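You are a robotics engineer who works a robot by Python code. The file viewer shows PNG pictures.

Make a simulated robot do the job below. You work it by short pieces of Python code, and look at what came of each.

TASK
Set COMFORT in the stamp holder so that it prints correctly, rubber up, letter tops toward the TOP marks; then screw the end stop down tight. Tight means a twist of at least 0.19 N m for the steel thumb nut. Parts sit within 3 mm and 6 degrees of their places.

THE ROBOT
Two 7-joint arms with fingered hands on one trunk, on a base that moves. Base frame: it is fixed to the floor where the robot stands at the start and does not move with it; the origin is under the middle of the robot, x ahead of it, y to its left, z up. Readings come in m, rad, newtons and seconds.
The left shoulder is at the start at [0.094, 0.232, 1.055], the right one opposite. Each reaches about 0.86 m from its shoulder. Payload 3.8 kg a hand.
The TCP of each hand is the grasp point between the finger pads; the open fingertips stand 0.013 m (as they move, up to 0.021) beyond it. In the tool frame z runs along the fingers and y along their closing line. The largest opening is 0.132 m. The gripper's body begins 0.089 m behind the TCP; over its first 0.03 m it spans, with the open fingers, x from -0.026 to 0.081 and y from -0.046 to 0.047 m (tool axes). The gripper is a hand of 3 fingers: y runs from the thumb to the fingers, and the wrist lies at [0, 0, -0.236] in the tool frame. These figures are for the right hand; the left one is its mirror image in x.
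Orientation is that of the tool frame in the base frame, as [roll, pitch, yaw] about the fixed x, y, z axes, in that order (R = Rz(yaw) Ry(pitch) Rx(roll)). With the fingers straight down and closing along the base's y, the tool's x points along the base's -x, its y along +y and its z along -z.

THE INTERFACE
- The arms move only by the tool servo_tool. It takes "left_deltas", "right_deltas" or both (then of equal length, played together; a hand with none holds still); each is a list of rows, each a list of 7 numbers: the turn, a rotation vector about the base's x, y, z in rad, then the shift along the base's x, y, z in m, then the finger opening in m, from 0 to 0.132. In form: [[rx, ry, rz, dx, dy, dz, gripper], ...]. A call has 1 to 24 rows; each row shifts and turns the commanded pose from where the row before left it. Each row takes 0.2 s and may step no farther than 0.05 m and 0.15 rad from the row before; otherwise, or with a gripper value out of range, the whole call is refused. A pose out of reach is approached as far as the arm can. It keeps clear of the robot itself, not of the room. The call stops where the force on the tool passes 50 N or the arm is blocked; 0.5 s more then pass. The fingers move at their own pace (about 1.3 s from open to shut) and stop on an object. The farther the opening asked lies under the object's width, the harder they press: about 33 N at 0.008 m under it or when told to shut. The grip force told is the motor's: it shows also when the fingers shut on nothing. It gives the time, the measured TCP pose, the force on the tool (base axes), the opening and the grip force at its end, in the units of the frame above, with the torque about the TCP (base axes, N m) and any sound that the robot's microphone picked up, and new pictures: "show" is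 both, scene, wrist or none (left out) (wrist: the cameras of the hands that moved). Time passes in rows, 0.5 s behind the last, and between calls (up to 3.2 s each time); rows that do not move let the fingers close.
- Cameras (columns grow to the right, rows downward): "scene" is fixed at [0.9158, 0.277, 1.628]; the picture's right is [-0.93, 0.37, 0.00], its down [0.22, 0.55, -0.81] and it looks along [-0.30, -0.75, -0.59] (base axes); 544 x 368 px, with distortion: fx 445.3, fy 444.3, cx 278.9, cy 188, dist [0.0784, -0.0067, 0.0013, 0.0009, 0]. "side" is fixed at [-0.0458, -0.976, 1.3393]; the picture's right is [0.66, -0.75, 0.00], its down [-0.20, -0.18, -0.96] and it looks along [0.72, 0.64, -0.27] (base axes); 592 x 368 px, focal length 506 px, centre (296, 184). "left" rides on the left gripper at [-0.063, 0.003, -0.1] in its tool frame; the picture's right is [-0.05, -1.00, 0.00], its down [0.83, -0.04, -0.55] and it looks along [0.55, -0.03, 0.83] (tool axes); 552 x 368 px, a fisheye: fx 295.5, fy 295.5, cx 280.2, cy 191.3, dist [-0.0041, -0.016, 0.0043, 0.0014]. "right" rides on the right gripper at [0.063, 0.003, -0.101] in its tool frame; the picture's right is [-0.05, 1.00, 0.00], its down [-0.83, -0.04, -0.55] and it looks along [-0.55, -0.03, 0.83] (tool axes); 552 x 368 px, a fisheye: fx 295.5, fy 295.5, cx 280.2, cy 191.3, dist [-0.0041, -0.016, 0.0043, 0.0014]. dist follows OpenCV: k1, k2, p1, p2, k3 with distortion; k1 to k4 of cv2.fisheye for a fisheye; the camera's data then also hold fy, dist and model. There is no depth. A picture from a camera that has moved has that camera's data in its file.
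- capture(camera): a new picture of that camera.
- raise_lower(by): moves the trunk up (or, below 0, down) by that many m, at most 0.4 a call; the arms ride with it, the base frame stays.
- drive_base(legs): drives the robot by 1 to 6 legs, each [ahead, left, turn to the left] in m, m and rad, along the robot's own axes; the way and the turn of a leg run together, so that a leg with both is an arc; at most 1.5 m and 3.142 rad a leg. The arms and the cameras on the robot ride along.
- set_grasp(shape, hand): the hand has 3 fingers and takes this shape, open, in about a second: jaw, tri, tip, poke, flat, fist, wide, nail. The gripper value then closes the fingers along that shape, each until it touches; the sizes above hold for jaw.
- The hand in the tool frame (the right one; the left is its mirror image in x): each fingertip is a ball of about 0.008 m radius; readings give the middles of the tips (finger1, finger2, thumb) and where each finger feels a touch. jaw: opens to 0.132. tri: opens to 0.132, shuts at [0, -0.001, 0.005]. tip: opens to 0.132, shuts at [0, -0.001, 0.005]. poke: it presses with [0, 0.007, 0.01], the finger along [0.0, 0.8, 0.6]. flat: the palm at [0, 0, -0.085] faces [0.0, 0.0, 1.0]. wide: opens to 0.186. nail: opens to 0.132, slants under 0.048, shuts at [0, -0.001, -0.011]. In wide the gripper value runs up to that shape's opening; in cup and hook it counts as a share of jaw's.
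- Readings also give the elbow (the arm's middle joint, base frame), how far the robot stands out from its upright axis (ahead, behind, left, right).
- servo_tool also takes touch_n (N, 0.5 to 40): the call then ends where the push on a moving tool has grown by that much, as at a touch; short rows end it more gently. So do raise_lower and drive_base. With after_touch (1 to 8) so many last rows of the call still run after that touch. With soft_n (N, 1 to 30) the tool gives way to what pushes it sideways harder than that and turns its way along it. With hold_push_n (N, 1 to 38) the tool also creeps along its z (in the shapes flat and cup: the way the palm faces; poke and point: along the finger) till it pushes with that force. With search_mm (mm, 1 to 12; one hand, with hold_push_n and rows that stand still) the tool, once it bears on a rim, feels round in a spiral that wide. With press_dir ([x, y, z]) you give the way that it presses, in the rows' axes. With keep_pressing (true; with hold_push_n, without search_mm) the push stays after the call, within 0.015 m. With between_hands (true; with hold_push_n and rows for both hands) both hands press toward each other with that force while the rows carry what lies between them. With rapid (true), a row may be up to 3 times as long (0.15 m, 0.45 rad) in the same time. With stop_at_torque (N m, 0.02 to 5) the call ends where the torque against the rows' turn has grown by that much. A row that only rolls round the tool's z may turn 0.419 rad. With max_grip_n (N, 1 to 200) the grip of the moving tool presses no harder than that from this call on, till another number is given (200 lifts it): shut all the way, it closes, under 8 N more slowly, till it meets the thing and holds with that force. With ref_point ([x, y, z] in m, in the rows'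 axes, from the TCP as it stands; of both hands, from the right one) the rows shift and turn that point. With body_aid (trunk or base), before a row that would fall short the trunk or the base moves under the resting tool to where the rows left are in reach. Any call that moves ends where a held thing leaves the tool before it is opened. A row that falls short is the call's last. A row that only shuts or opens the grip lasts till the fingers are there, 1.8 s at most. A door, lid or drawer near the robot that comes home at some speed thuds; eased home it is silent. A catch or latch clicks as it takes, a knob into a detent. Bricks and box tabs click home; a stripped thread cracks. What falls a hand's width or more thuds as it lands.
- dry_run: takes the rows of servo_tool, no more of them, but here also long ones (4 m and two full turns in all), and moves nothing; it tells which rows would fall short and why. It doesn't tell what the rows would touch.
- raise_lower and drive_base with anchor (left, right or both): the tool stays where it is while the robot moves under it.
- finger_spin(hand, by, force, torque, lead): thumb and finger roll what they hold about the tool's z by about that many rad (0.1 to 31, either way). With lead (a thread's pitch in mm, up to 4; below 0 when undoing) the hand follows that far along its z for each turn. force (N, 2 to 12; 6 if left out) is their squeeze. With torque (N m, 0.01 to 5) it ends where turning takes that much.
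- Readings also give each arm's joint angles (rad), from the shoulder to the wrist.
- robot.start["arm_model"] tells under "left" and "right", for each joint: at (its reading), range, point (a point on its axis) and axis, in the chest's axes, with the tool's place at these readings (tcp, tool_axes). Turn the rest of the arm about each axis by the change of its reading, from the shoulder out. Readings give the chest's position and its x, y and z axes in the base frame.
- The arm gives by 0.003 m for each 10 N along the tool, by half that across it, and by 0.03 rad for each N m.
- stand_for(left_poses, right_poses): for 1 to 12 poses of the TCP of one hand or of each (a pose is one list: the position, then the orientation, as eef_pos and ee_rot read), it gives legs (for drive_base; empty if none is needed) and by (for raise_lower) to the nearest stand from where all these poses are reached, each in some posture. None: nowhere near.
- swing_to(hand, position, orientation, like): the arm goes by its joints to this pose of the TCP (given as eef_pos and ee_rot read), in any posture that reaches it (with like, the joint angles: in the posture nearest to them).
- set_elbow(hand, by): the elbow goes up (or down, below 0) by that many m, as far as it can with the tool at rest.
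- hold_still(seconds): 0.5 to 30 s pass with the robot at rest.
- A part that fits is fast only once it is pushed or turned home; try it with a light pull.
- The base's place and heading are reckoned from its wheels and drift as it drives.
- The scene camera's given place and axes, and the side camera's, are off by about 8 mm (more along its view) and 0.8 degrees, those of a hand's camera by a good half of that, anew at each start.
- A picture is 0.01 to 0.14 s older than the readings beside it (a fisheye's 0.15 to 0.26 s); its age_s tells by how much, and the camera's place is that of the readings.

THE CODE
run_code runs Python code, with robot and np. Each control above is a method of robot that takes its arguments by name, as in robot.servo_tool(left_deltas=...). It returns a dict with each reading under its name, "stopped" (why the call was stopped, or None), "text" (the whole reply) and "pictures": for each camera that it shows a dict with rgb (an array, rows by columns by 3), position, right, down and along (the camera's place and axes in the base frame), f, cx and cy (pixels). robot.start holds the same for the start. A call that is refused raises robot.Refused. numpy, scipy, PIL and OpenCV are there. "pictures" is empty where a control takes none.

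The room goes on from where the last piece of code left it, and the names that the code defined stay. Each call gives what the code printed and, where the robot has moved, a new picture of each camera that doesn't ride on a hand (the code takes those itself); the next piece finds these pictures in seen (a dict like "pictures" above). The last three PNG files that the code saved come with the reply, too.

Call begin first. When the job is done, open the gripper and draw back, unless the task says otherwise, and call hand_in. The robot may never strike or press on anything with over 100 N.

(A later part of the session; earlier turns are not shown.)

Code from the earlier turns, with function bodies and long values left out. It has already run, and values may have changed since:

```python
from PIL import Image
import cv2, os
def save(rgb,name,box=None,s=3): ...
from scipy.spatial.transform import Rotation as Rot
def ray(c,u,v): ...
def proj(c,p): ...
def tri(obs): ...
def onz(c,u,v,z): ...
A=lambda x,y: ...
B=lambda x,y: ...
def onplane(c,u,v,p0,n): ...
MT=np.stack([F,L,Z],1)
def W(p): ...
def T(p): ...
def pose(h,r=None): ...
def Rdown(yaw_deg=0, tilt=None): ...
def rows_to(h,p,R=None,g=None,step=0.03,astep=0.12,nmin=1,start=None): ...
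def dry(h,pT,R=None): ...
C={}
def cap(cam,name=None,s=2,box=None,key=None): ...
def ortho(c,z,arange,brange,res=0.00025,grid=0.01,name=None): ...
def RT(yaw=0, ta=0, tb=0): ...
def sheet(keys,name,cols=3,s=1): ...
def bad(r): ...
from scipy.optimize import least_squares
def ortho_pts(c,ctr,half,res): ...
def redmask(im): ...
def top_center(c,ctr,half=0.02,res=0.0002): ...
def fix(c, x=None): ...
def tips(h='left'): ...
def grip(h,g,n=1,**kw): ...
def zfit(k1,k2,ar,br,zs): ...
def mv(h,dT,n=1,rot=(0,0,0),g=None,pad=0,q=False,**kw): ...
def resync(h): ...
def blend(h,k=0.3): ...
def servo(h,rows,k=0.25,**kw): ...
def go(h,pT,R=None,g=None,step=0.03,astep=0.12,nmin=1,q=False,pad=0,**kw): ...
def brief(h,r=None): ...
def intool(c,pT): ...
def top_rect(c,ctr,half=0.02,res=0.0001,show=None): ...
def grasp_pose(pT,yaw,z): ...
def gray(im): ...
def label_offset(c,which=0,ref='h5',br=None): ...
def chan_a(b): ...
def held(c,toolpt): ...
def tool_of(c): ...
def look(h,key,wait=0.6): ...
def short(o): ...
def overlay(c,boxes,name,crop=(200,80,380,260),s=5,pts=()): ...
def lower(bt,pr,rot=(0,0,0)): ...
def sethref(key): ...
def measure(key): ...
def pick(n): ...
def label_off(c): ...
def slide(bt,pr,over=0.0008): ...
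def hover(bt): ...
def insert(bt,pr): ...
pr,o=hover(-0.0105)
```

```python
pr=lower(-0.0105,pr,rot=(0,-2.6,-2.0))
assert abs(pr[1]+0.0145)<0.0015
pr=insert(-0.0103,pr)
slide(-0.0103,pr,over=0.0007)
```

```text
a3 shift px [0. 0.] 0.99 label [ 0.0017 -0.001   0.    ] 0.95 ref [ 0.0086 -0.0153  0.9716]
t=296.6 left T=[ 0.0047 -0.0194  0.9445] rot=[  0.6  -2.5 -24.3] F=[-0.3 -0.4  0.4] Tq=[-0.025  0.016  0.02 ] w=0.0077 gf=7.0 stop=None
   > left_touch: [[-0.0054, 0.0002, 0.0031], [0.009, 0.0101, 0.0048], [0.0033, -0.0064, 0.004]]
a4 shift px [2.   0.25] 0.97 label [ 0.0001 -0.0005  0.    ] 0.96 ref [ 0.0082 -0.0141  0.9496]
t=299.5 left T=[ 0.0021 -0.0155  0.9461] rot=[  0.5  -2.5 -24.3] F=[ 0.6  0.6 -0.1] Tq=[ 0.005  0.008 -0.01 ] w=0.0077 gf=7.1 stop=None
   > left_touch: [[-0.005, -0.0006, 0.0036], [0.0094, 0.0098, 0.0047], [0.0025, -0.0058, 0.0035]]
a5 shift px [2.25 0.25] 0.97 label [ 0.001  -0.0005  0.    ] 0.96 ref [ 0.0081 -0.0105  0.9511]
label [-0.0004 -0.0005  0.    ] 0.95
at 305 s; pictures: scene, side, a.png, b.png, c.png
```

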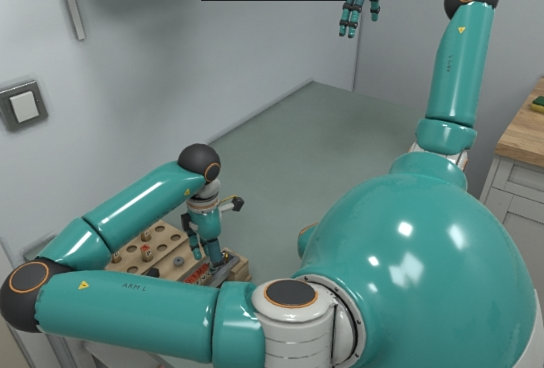

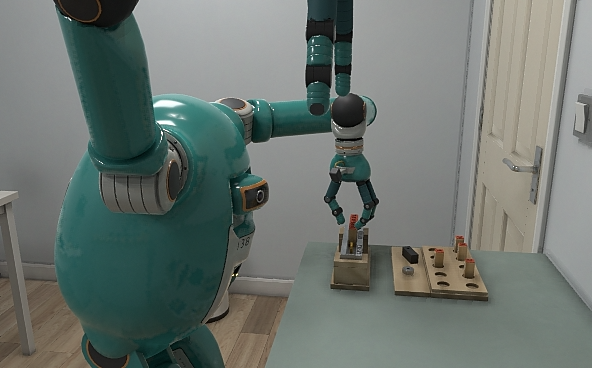

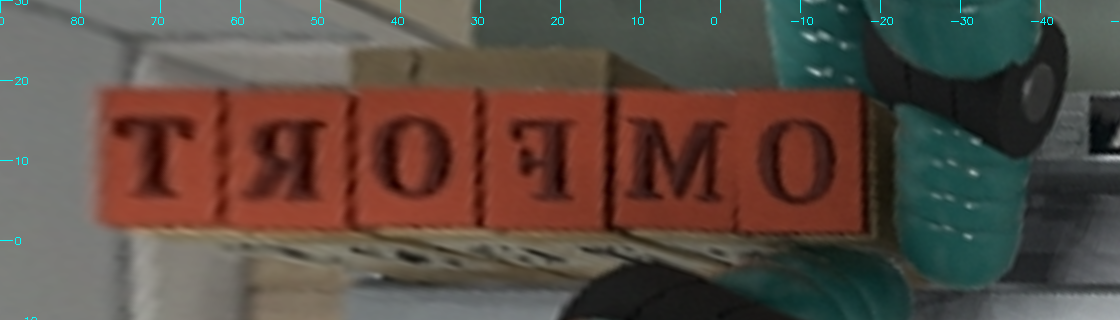

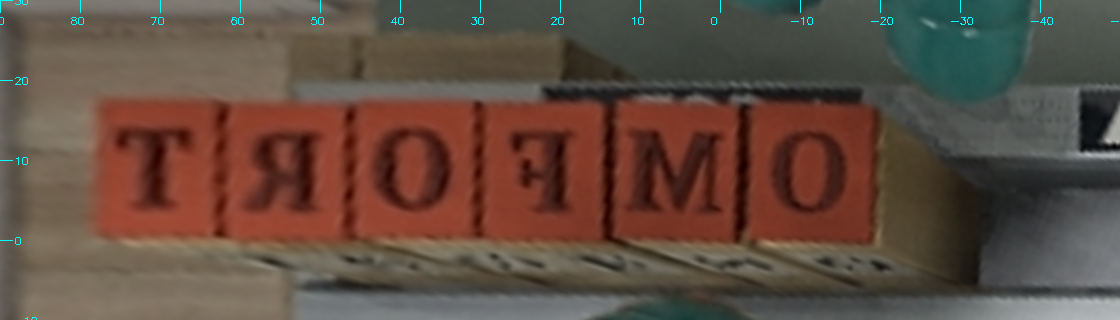

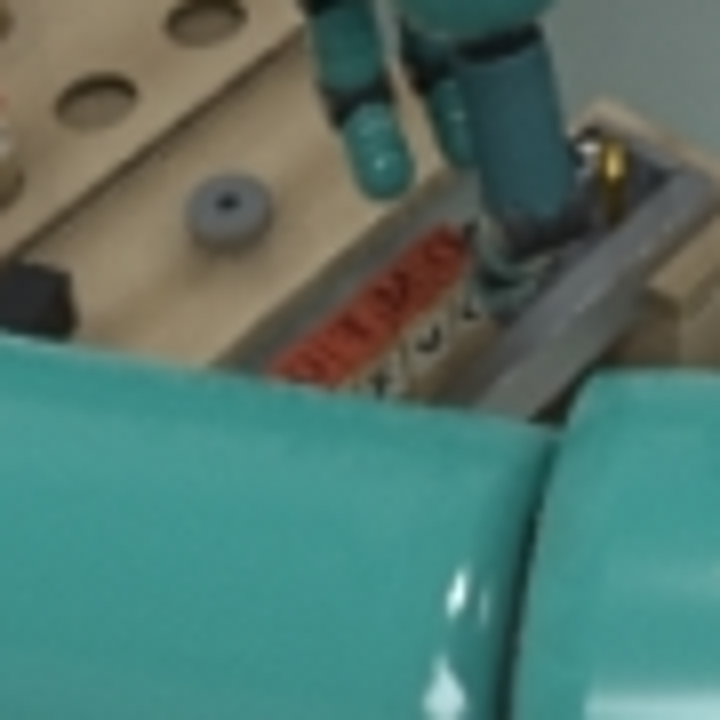

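```python
pick('C');pr,o=hover(-0.027)
```

```text
hover p=[0.253  0.0799 0.9045] size=17.2,15.48 yaw=-1.07 tool=[0.0031 0.0021 0.0191]
step [-0.0005 -0.0024 -0.0236]
before p=[0.2531 0.0795 0.9068] size=17.27,15.79 yaw=-0.48 tool=[ 0.0067  0.0012 -0.0045]
t=313.8 left T=[0.25   0.073  0.9002] rot=[ -0.1  -0.  -22.4] Fm=[ 0.   0.1 -0.2] Tq=[-0.011  0.019  0.   ] w=0.0078 gf=7.2 stop=None
   > left_touch: [-, [0.0094, 0.0116, 0.0055], [0.0035, -0.0057, 0.0036]]
gripped p=[0.2542 0.0792 0.9069] size=17.7,15.7 yaw=0.0 tool=[ 0.0068  0.0024 -0.0045]
in hand p=[ 0.0678 -0.0312  1.0051] size=17.67,15.95 yaw=0.83 tool=[ 0.0071  0.0022 -0.0045]
a2b shift px [0. 0.] 1.0 label [0.0005 0.0004 0.    ] 0.96 ref [ 0.0065 -0.0286  1.0066]
at 321 s; pictures: scene, side, a.png, b.png, c.png
```

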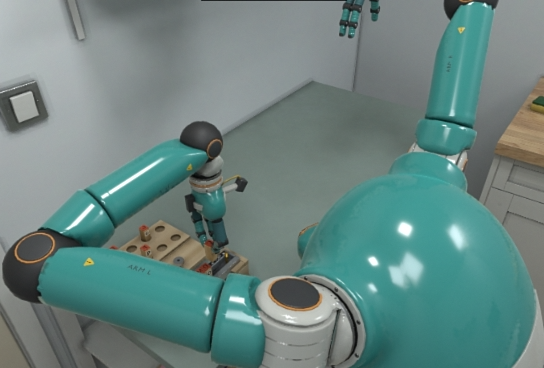

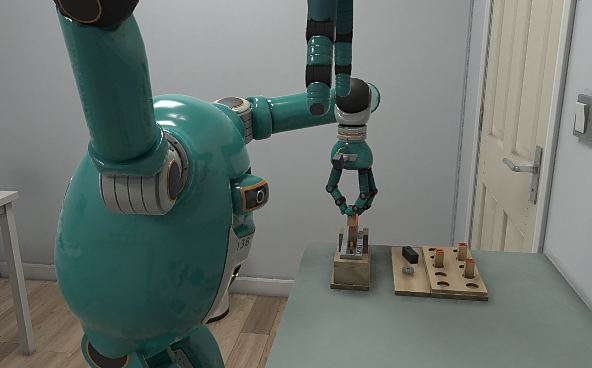

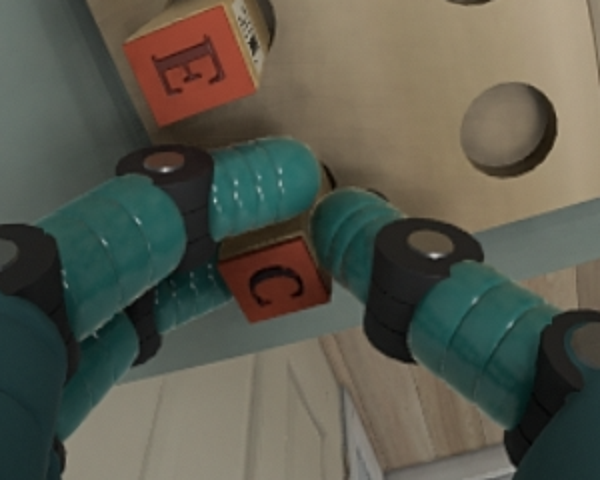

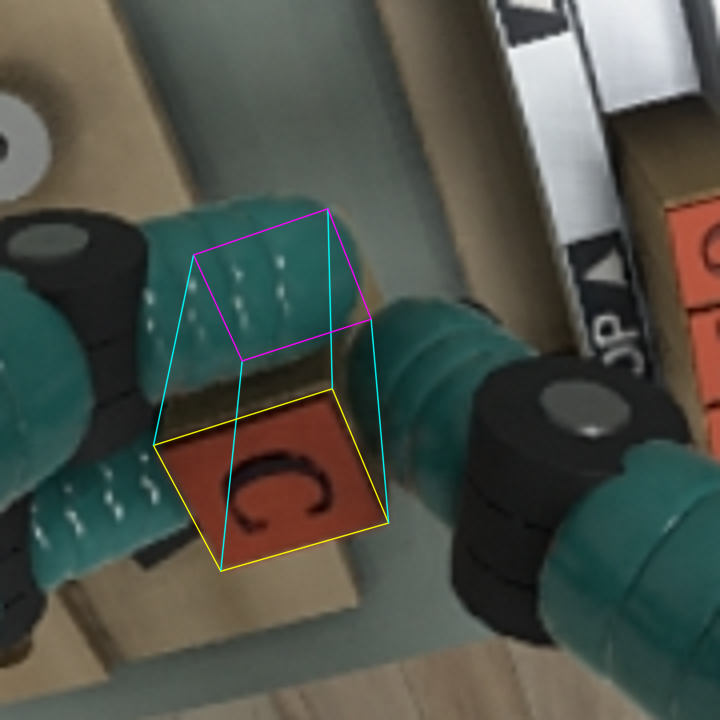

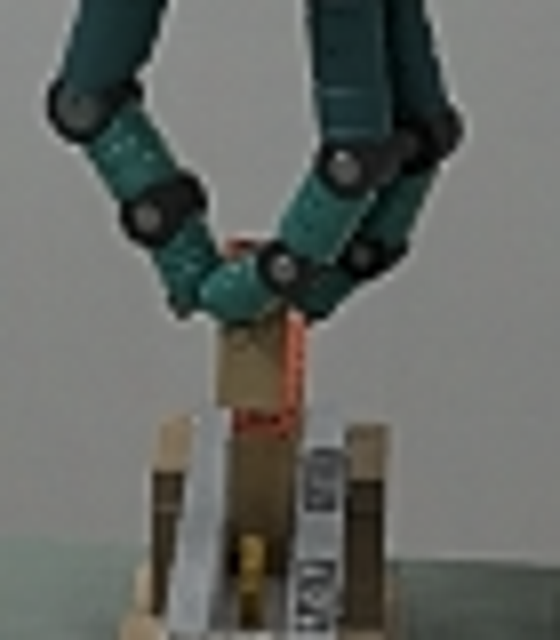

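```python
pr=lower(-0.027,pr,rot=(0,-2.0,-1.0))
assert abs(pr[1]+0.031)<0.0015
pr=insert(-0.0264,pr)
slide(-0.0264,pr,over=0.0008)
```

```text
a3 shift px [ 2.25 -0.5 ] 0.98 label [-0.0001  0.0002  0.    ] 0.92 ref [ 0.0075 -0.0325  0.9693]
t=327.6 left T=[ 0.006  -0.0381  0.9466] rot=[  0.4  -1.7 -23.4] F=[ 0.7 -0.6  0.5] Tq=[-0.011 -0.017  0.   ] w=0.0082 gf=7.0 stop=stopped in row 16 (left hand): the force on the tool changed by as much as was asked; the commanded pose now lies on the row's line, as far along as the tool got
   > left_touch: [-, [0.0089, 0.0102, 0.0051], [0.0021, -0.006, 0.003]]
   > stopped in row 16 (left hand): the force on the tool changed by as much as was asked; the commanded pose now lies on the row's line, as far along as the tool got
a4 shift px [1.75 0.  ] 0.98 label [ 0.0003 -0.0001  0.    ] 0.95 ref [ 0.0088 -0.032   0.9509]
t=330.5 left T=[ 0.0051 -0.0312  0.9489] rot=[  0.4  -1.7 -23.4] F=[-0.5  1.1 -0.2] Tq=[ 0.016  0.025 -0.02 ] w=0.0082 gf=7.0 stop=None
   > left_touch: [-, [0.0093, 0.0095, 0.0043], [0.0025, -0.0071, 0.0036]]
a5 shift px [1.25 0.5 ] 0.98 label [ 0.0007 -0.001   0.    ] 0.94 ref [ 0.0097 -0.0255  0.953 ]
t=332.6 left T=[ 0.0045 -0.0333  0.946 ] rot=[  0.4  -1.7 -23.4] F=[-0.9 -1.   0.2] Tq=[ 0.002  0.022 -0.03 ] w=0.0082 gf=6.7 stop=stopped in row 4 (left hand): the force on the tool changed by as much as was asked; the commanded pose now lies on the row's line, as far along as the tool got
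   > left_touch: [-, [0.0091, 0.0099, 0.005], [0.0024, -0.0069, 0.0038]]
   > stopped in row 4 (left hand): the force on the tool changed by as much as was asked; the commanded pose now lies on the row's line, as far along as the tool got
label [ 0.0019 -0.0003  0.    ] 0.94
at 336 s; pictures: scene, side, a.png, b.png, c.png
```

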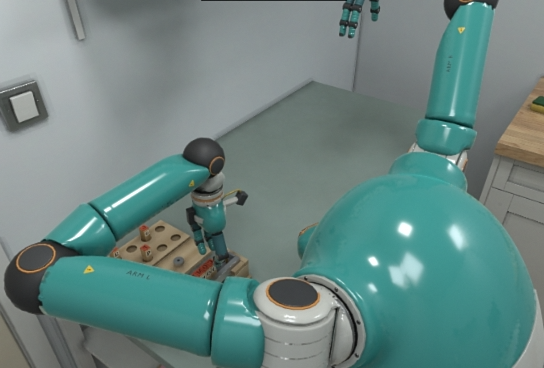

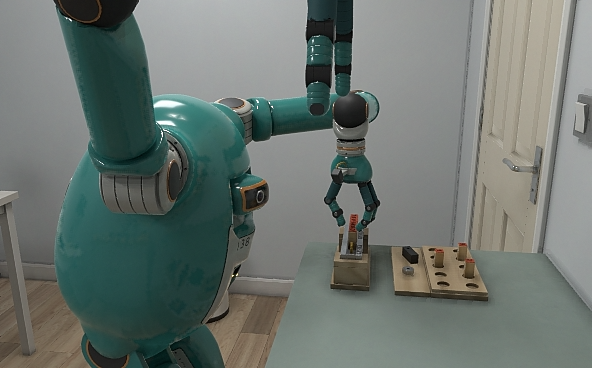

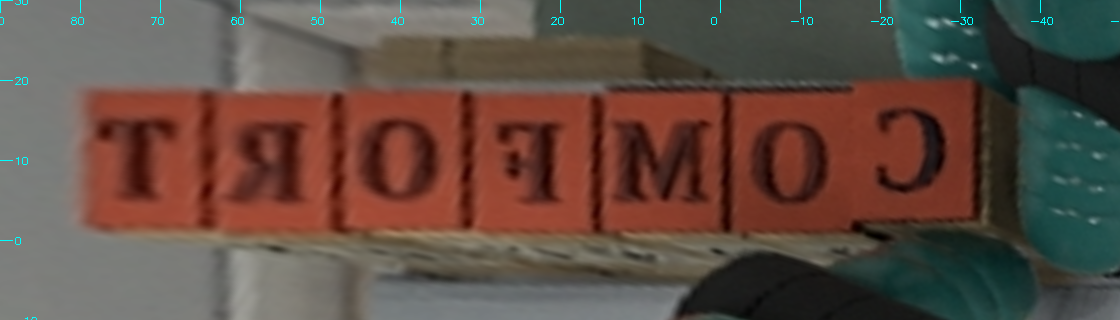

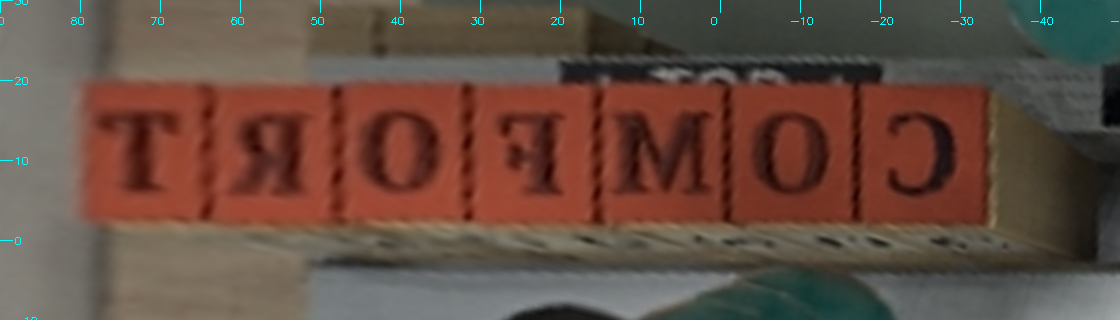

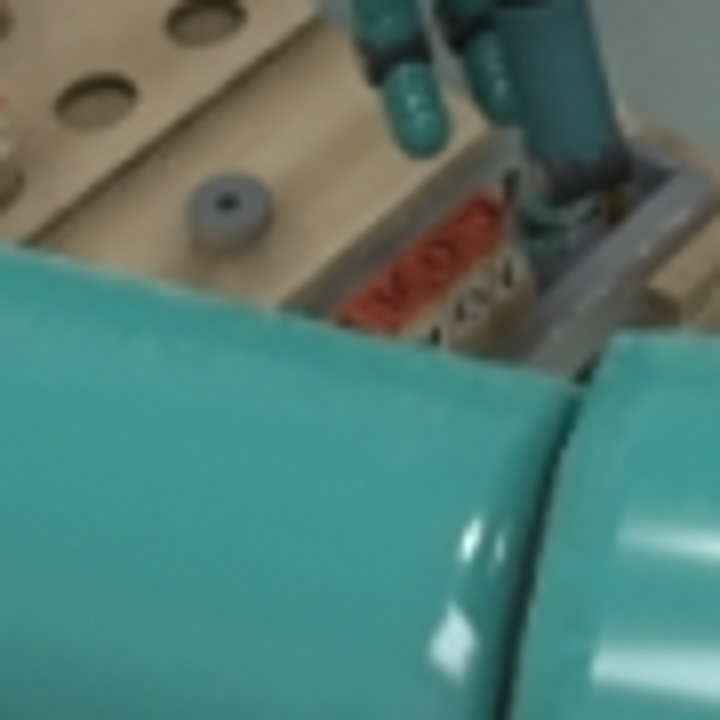

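```python
go('left',[0.005,-0.03,0.99],g=0.07,q=True)
go('left',[0.005,-0.016,0.98],Rdown(0),q=True);c=look('left','s0');print(label_off(c))
go('left',[0.005,-0.07,0.97],Rdown(0),q=True);c=look('left','s1');print(label_off(c))
go('left',[0.005,-0.07,0.995],q=True)
go('left',[0.14,0.0,0.995],Rdown(0),q=True)
go('left',[0.135,0.0,0.935],Rdown(0),g=0.05,q=True);look('left','s2')
go('left',[0.135,0.075,0.935],Rdown(0),q=True);look('left','s3')
go('left',[0.135,-0.06,0.935],Rdown(0),q=True);look('left','s4')
sheet(['s0','s1','s2','s3','s4'],'a.png')
zs=np.arange(0.865,0.895,0.00025)
def zfit2(ks,ctr,half,zs):
    sc=[]
    for z in zs:
        ims=[gray(ortho(fix(C[k]),z,(ctr[0]-half,ctr[0]+half),(ctr[1]-half,ctr[1]+half),0.0002,0)).ravel() for k in ks]
        sc.append(np.corrcoef(ims).mean())
    return zs[int(np.argmax(sc))],max(sc)
print('stop hole',zfit2(['t1','t3','m1','m3','m5','m6','m7','k1'],(0.137,0.047),0.006,zs))
print('nut',zfit2(['t1','t2','m1','m3','m5','m6','k1','k12'],(0.133,-0.046),0.007,zs))
```

```text
(array([-0.0007, -0.    ,  0.    ]), np.float64(0.96))
(array([-0.0007, -0.0002,  0.    ]), np.float64(0.95))
stop hole (np.float64(0.8837499999999979), np.float64(0.8899991989921604))
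nut (np.float64(0.874249999999999), np.float64(0.7944147519111586))
at 347 s; pictures: scene, side, a.png
```

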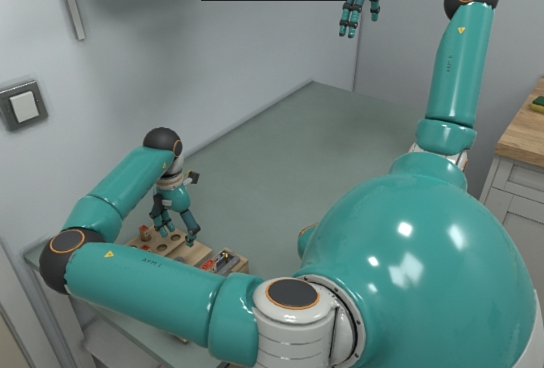

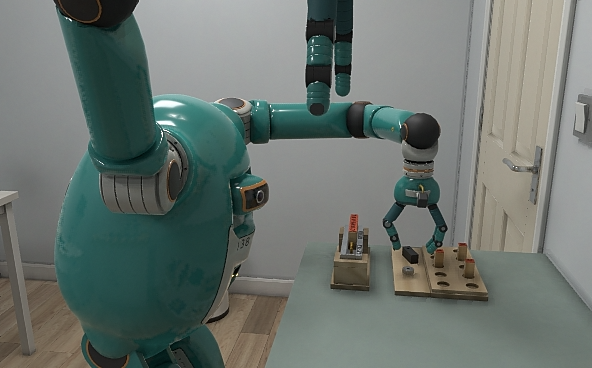

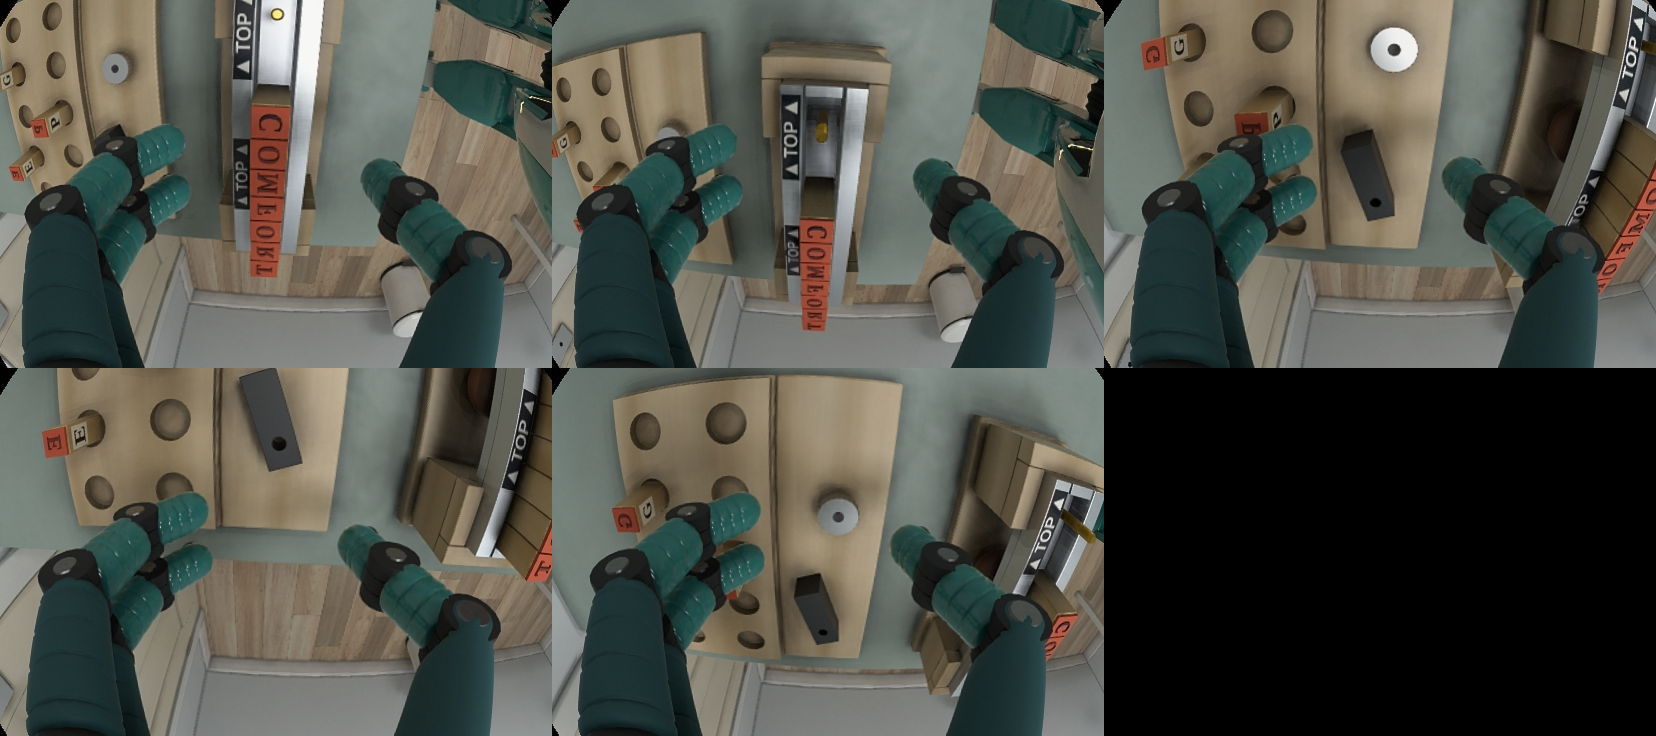

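```python
ims=[ortho(fix(C[k]),0.8838,(0.115,0.17),(-0.015,0.07),0.000125) for k in ['s2','s3']]
ims2=[ortho(fix(C[k]),0.8742,(0.11,0.165),(-0.085,0.0),0.000125) for k in ['s2','s4']]
ims=[i[:440,:680] for i in ims+ims2]
Image.fromarray(np.vstack([np.hstack(ims[:2]),np.hstack(ims[2:])])).save('a.png')
ims=[ortho(fix(C[k]),z,(-0.015,0.03),(-0.1,-0.015),0.000125)[:360,:680] for z in (0.908,0.938,0.95) for k in ['s0','s1']]
Image.fromarray(np.vstack([np.hstack(ims[i:i+2]) for i in (0,2,4)])).save('b.png')
save(C['s1']['rgb'],'c.png',(210,60,330,240),6)
print(T(fix(C['s0'])['position']),T(fix(C['s1'])['position']))
```

```text
[ 0.0059 -0.0716  1.0746] [ 0.0064 -0.1275  1.0662]
at 347 s; pictures: a.png, b.png, c.png
```

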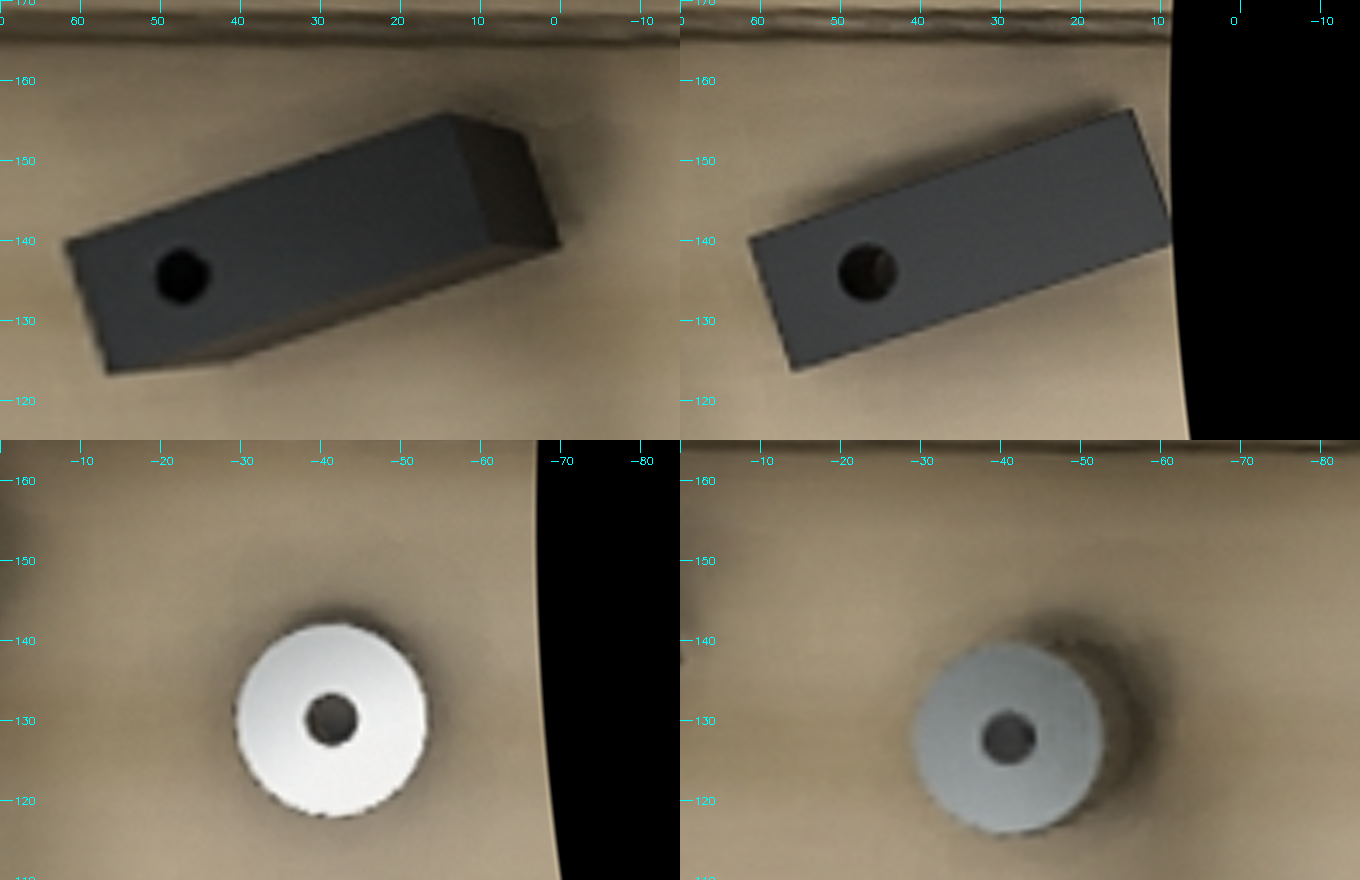

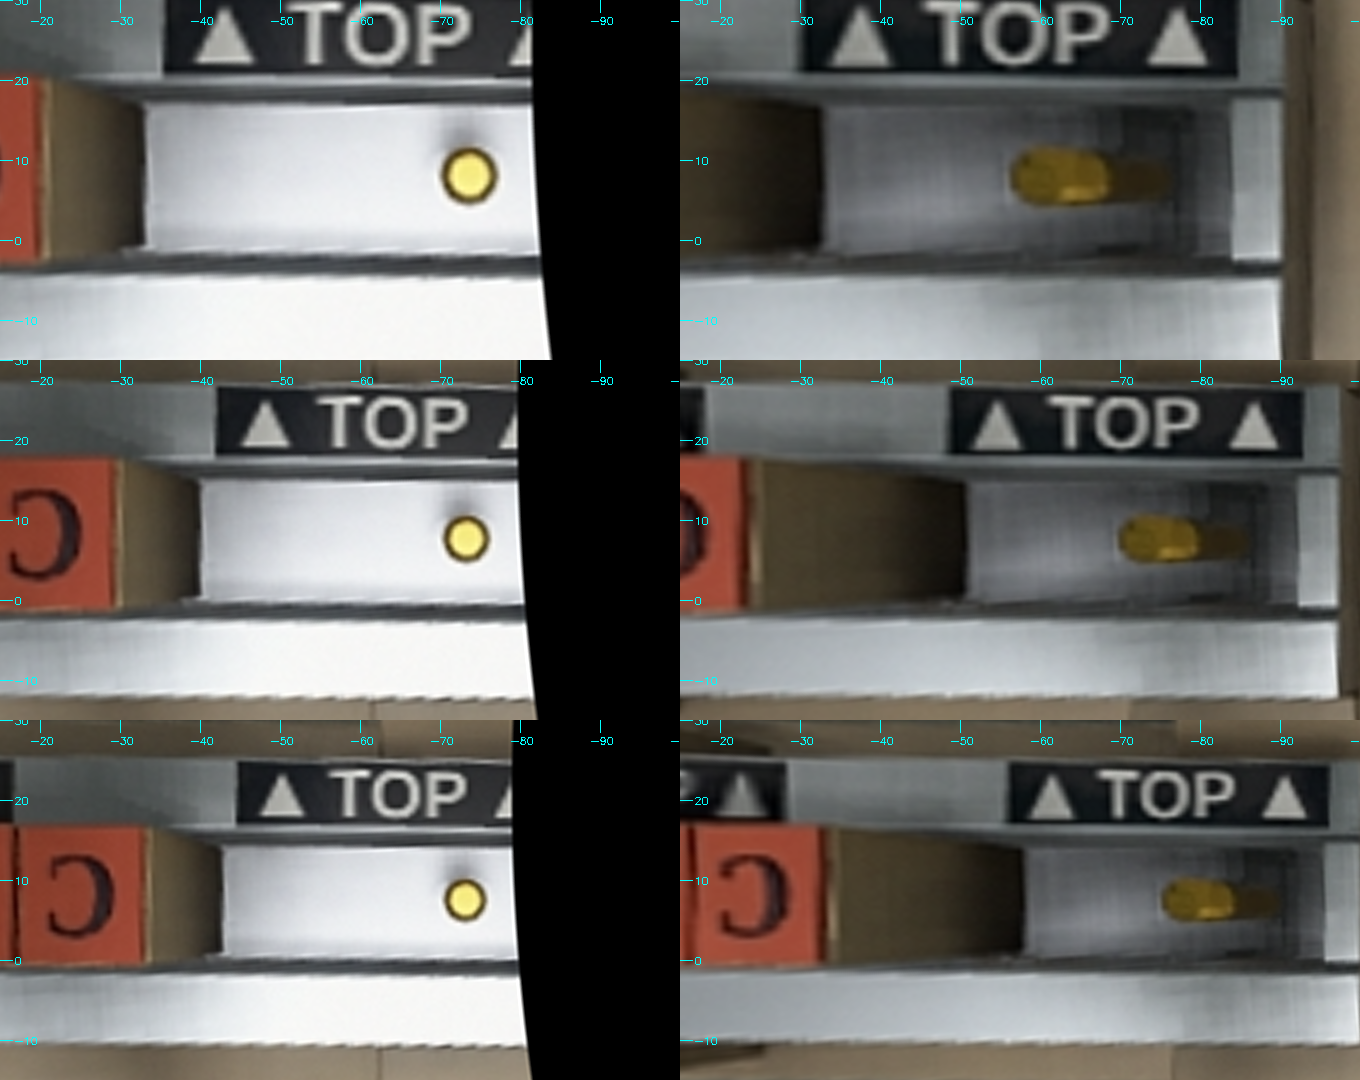

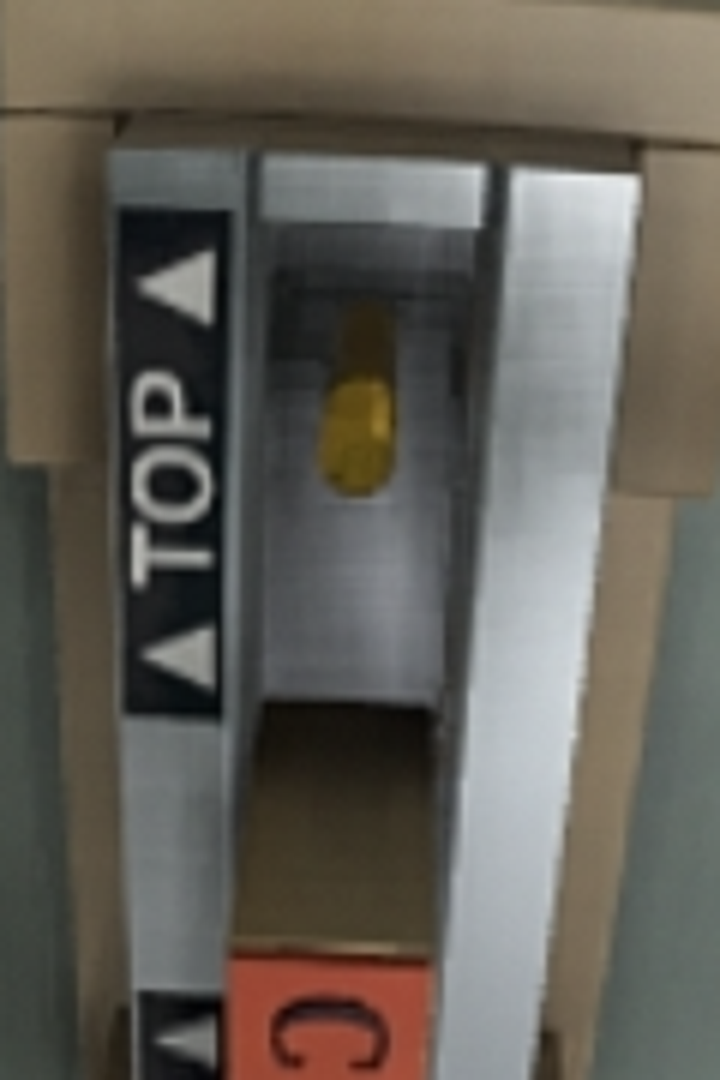

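```python
def stop_fit(c,ctr,half=0.036,res=0.00015,thr=None,show=None):
    im,AA,BB,ok=ortho_pts(c,ctr,half,res)
    g=im.mean(2);sat=(im.max(2)-im.min(2))/(im.max(2)+1)
    # hole: darkest round blob
    k=int(0.0033/res);ker=cv2.getStructuringElement(cv2.MORPH_ELLIPSE,(2*k+1,2*k+1)).astype(np.float32)
    k2=int(0.0058/res);ring=cv2.getStructuringElement(cv2.MORPH_ELLIPSE,(2*k2+1,2*k2+1)).astype(np.float32)
    k3=int(0.004/res);inner=np.zeros_like(ring);inner[k2-k3:k2+k3+1,k2-k3:k2+k3+1]=cv2.getStructuringElement(cv2.MORPH_ELLIPSE,(2*k3+1,2*k3+1));ring-=inner
    lg=np.log(np.clip(g,0,255)+8)
    sc=cv2.filter2D(lg,-1,ring/ring.sum())-cv2.filter2D(lg,-1,ker/ker.sum())
    sc[np.hypot(AA-ctr[0],BB-ctr[1])>0.006]=-9
    i,j=np.unravel_index(np.argmax(sc),sc.shape)
    return np.array([AA[i,j],BB[i,j],ctr[2]]),sc[i,j]
print(stop_fit(fix(C['s3']),[0.136,0.0466,0.8838]))
u=np.array([16.3,-47.9,0]);u/=np.linalg.norm(u)
hole=np.array([0.136,0.0466,0.8838]);gc=hole+0.011*u
go('left',[0.135,-0.02,0.985],q=True)
go('left',[gc[0],gc[1],0.985],Rdown(100),g=0.032,astep=0.14)
go('left',[gc[0],gc[1],0.96],Rdown(198.8),astep=0.14)
r=go('left',[gc[0],gc[1],0.91],Rdown(198.8),step=0.015)
c=look('left','e0');h,q=stop_fit(fix(c),hole);print(h,q,intool(c,h))
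save(c['rgb'],'a.png',(130,30,430,300),3)
ortho(fix(c),0.8838,(0.115,0.17),(-0.015,0.07),0.000125,name='b.png');
```

```text
(array([0.1359, 0.0468, 0.8838]), np.float32(1.1959007))
t=351.1 left T=[0.1391 0.0362 0.9848] rot=[ -0.    0.  100.2] F=[0.9 0.4 0.4] Tq=[-0.016 -0.025  0.01 ] w=0.0315 gf=0.2 stop=None
t=354.1 left T=[0.14   0.033  0.9607] rot=[   0.     0.1 -161.4] F=[ 0.2 -0.2 -0.2] Tq=[ 0.003 -0.014 -0.01 ] w=0.0315 gf=0.1 stop=None
t=355.3 left T=[0.1402 0.0345 0.9094] rot=[   0.1   -0.1 -161.4] F=[ 0.3 -0.1 -0.2] Tq=[-0.028 -0.006 -0.01 ] w=0.0315 gf=0.1 stop=None
[0.1345 0.0463 0.8838] 1.121665 [-0.0127  0.0007  0.0277]
at 356 s; pictures: scene, side, a.png, b.png
```

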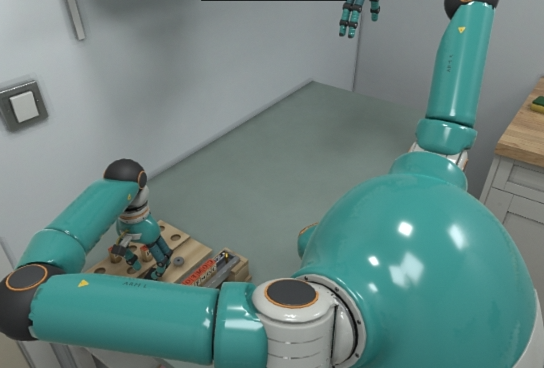

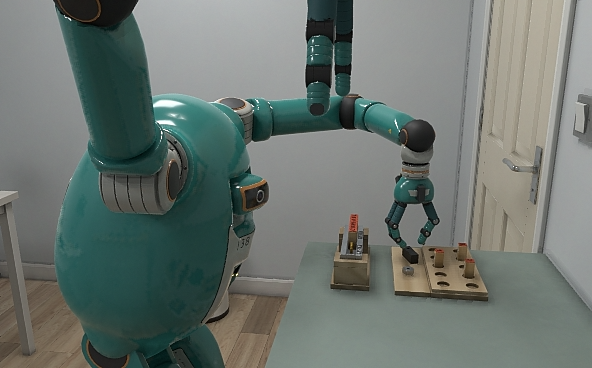

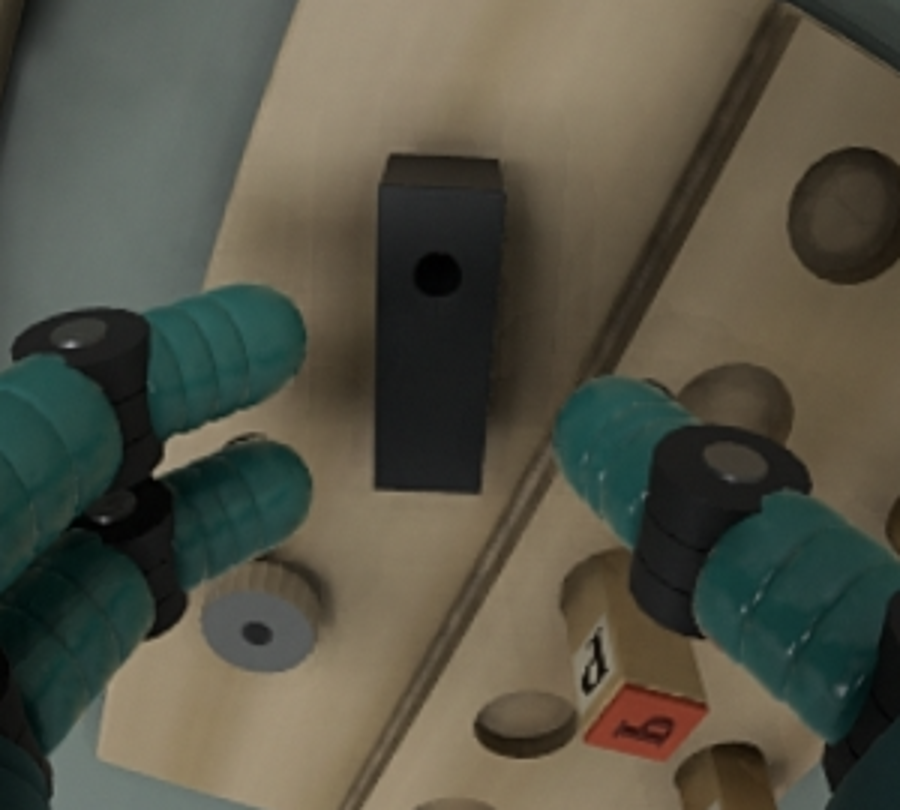

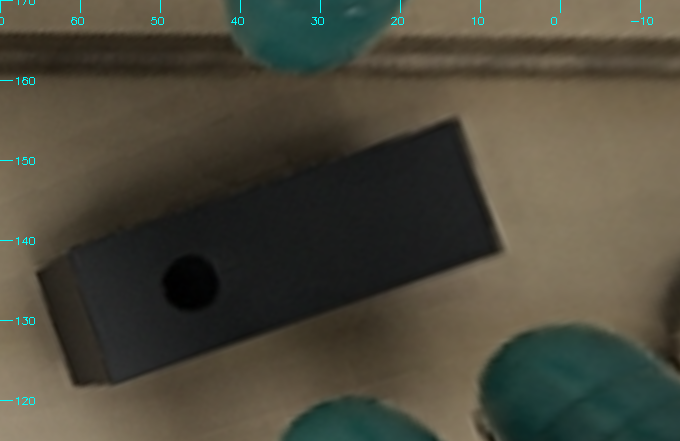

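```python
d=MT.T@(c['tool'][1]@(intool(c,h)-np.array([-0.011,-0.0002,0.0])));print(d)
mv('left',(d[0],d[1],-0.004),q=True)
mv('left',(0,0,d[2]+0.004),n=5,touch_n=3)
c=look('left','e1');h1,q=stop_fit(fix(c),h);print(h1,q,intool(c,h1))
grip('left',0.0,max_grip_n=10)
c=look('left','e2',1.0);brief('left');h2,q=stop_fit(fix(c),h);print(h2,q,intool(c,h2));HT=intool(c,h2)
save(c['rgb'],'a.png',(130,30,430,300),3)
mv('left',(0,0,0.03),n=5)
c=look('left','e3');brief('left');h3,q=stop_fit(fix(c),T(c['tool'][0]+c['tool'][1]@HT));print(h3,q,intool(c,h3))
save(c['rgb'],'b.png',(130,30,430,300),3)
save(cap('side')['rgb'],'c.png',(370,200,460,290),9)
```

```text
[-0.0013  0.0014 -0.0277]
t=357.8 left T=[0.1387 0.037  0.8836] rot=[   0.     0.1 -161.3] F=[0.6 0.1 0.3] Tq=[ 0.008 -0.005 -0.01 ] w=0.0315 gf=0.0 stop=None
[0.133  0.0469 0.8838] 1.0583582 [-0.0105  0.0003 -0.0001]
t=360.9 left T=[0.139  0.0366 0.8837] rot=[   0.     0.1 -161.3] Fm=[ 0.2  0.1 -0.1] Tq=[-0.006  0.028 -0.01 ] w=0.0143 gf=9.9 stop=None
   > left_touch: [[-0.0123, 0.0091, 0.0044], [0.0124, 0.0086, 0.0052], [0.0001, -0.0083, 0.0033]]
[0.1323 0.0465 0.8838] 1.0377858 [-0.0103  0.0011 -0.0001]
t=362.3 left T=[0.1389 0.0368 0.9132] rot=[   0.2    0.1 -161.4] F=[ 0.7 -0.2  0.1] Tq=[-0.006  0.028 -0.01 ] w=0.0143 gf=10.7 stop=None
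   > left_touch: [[-0.0121, 0.009, 0.0045], [0.0116, 0.0092, 0.0052], [0.0003, -0.009, 0.0042]]
t=362.9 left T=[0.139  0.0368 0.9131] rot=[   0.     0.1 -161.3] Fm=[-0.  -0.1  0. ] Tq=[-0.031  0.008  0.02 ] w=0.0143 gf=9.8 stop=None
   > left_touch: [[-0.0124, 0.0087, 0.0045], [0.0122, 0.0089, 0.0054], [-0.0001, -0.0089, 0.0035]]
[0.133  0.0454 0.9135] 0.9214401 [-0.0103  0.0013 -0.0001]
at 363 s; pictures: scene, side, a.png, b.png, c.png
```

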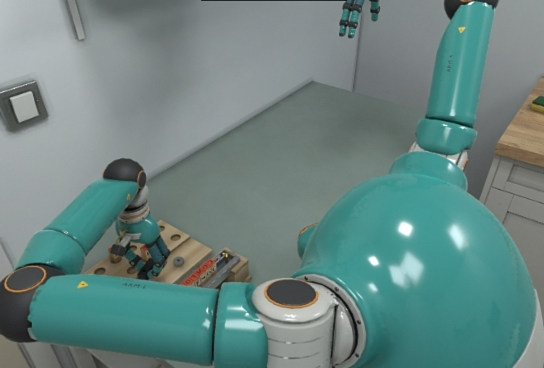

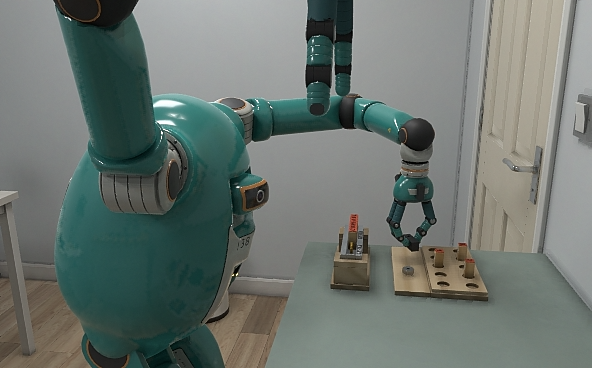

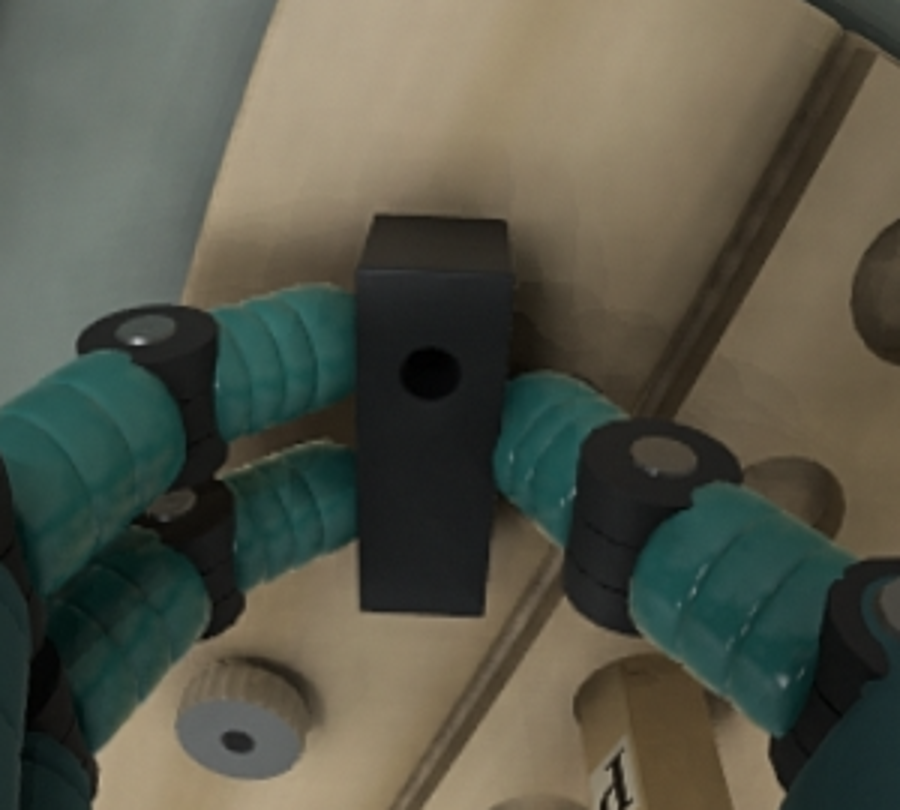

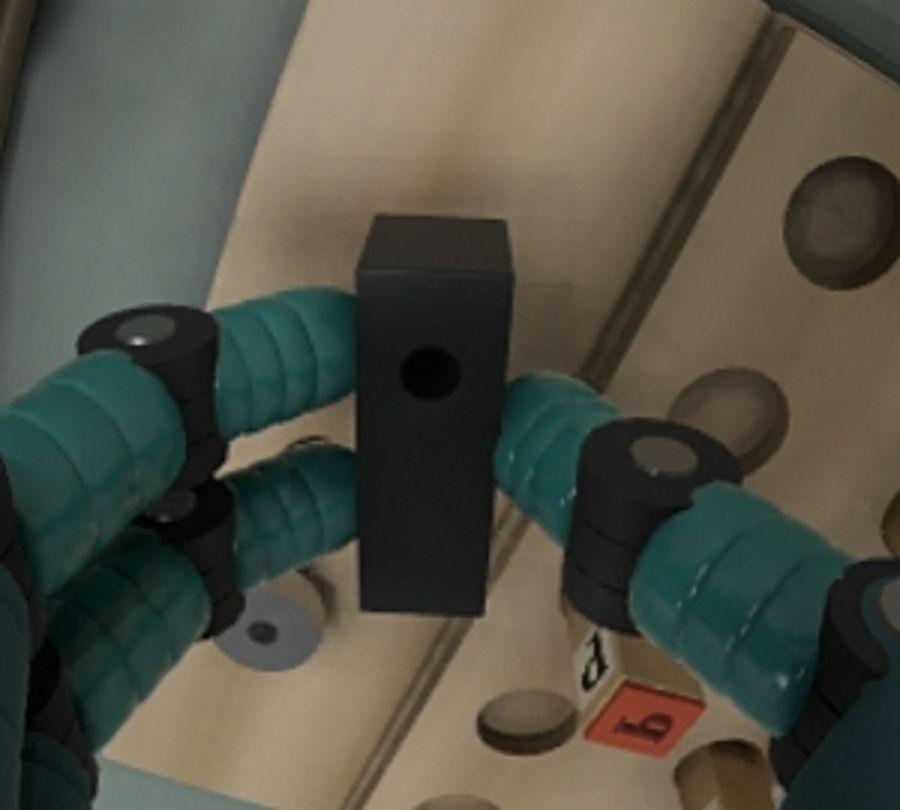

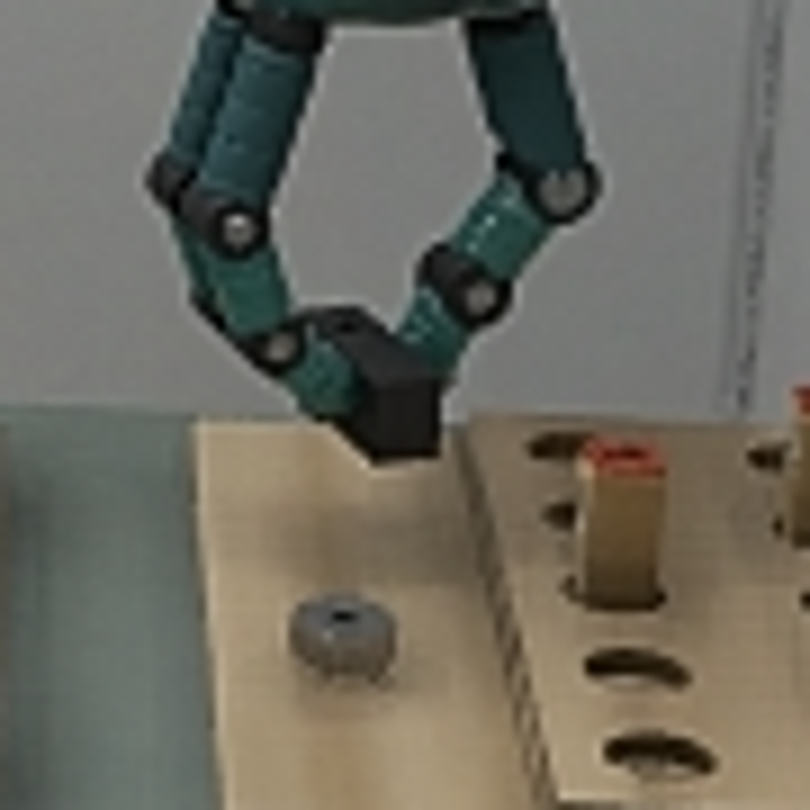

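```python
c=C['e3'];cf=fix(c);pt,Rt=c['tool']
px=np.array([(358,270),(514,273),(484,616),(360,610),(375,214),(506,219),(430,373)],float)/3+np.array([130,30])-0.5+0.5/3
def mdl(h=0.022): return np.array([[-0.0128,0.0087,0],[-0.0128,-0.0087,0],[0.0378,-0.0087,0],[0.0378,0.0087,0],[-0.0128,0.0087,h],[-0.0128,-0.0087,h],[0,0,0]])
def f(x):
    Pm=Rot.from_rotvec(x[3:6]).apply(mdl())+x[:3]
    return np.concatenate([(proj(cf,pt+Pm@Rt.T)-px).ravel(),[x[2]/0.001]])
s=least_squares(f,[-0.0103,0.0013,0,0,0,0],x_scale=0.001);print(s.x[:3],np.degrees(s.x[3:]),s.fun.round(2))
SB=s.x[:3]+Rot.from_rotvec(s.x[3:6]).apply([0,0,0.022]);print('bottom of hole',SB);SX=s.x.copy()
go('left',[0.13,0.0,1.0],step=0.02,q=True)
go('left',[0.11,-0.03,1.0],Rdown(100),astep=0.13,q=True)
go('left',[0.08,-0.063,1.0],Rdown(0),astep=0.13)
go('left',[0.007,-0.064,0.99],Rdown(-0.5),step=0.02)
c=look('left','e4');print(label_off(c));save(c['rgb'],'a.png',(130,30,430,300),3)
```

```text
[-0.0107  0.001  -0.0006] [ 1.0081  0.2166 -0.5886] [-0.04 -0.68 -0.33  0.63 -0.22 -0.16  0.41 -0.04  0.2   0.01 -0.43  0.27  0.4  -0.12 -0.57]
bottom of hole [-0.0106  0.0006  0.0214]
t=371.0 left T=[ 0.0802 -0.0619  1.0002] rot=[-0.2 -0.4  0.2] F=[-0.8 -0.2 -0.8] Tq=[-0.006  0.028  0.02 ] w=0.0143 gf=9.9 stop=None
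   > left_touch: [[-0.0115, 0.0093, 0.0053], [0.0125, 0.0089, 0.0045], [-0.0003, -0.009, 0.0046]]
t=372.2 left T=[ 0.0085 -0.0638  0.99  ] rot=[-0.1  0.1 -0.3] F=[0.1 0.  0. ] Tq=[0.014 0.003 0.02 ] w=0.0143 gf=9.9 stop=None
   > left_touch: [[-0.0117, 0.009, 0.0048], [0.0121, 0.0088, 0.0052], [-0.0002, -0.0095, 0.0034]]
(array([-0.0007, -0.0002,  0.    ]), np.float64(0.94))
at 373 s; pictures: scene, side, a.png
```

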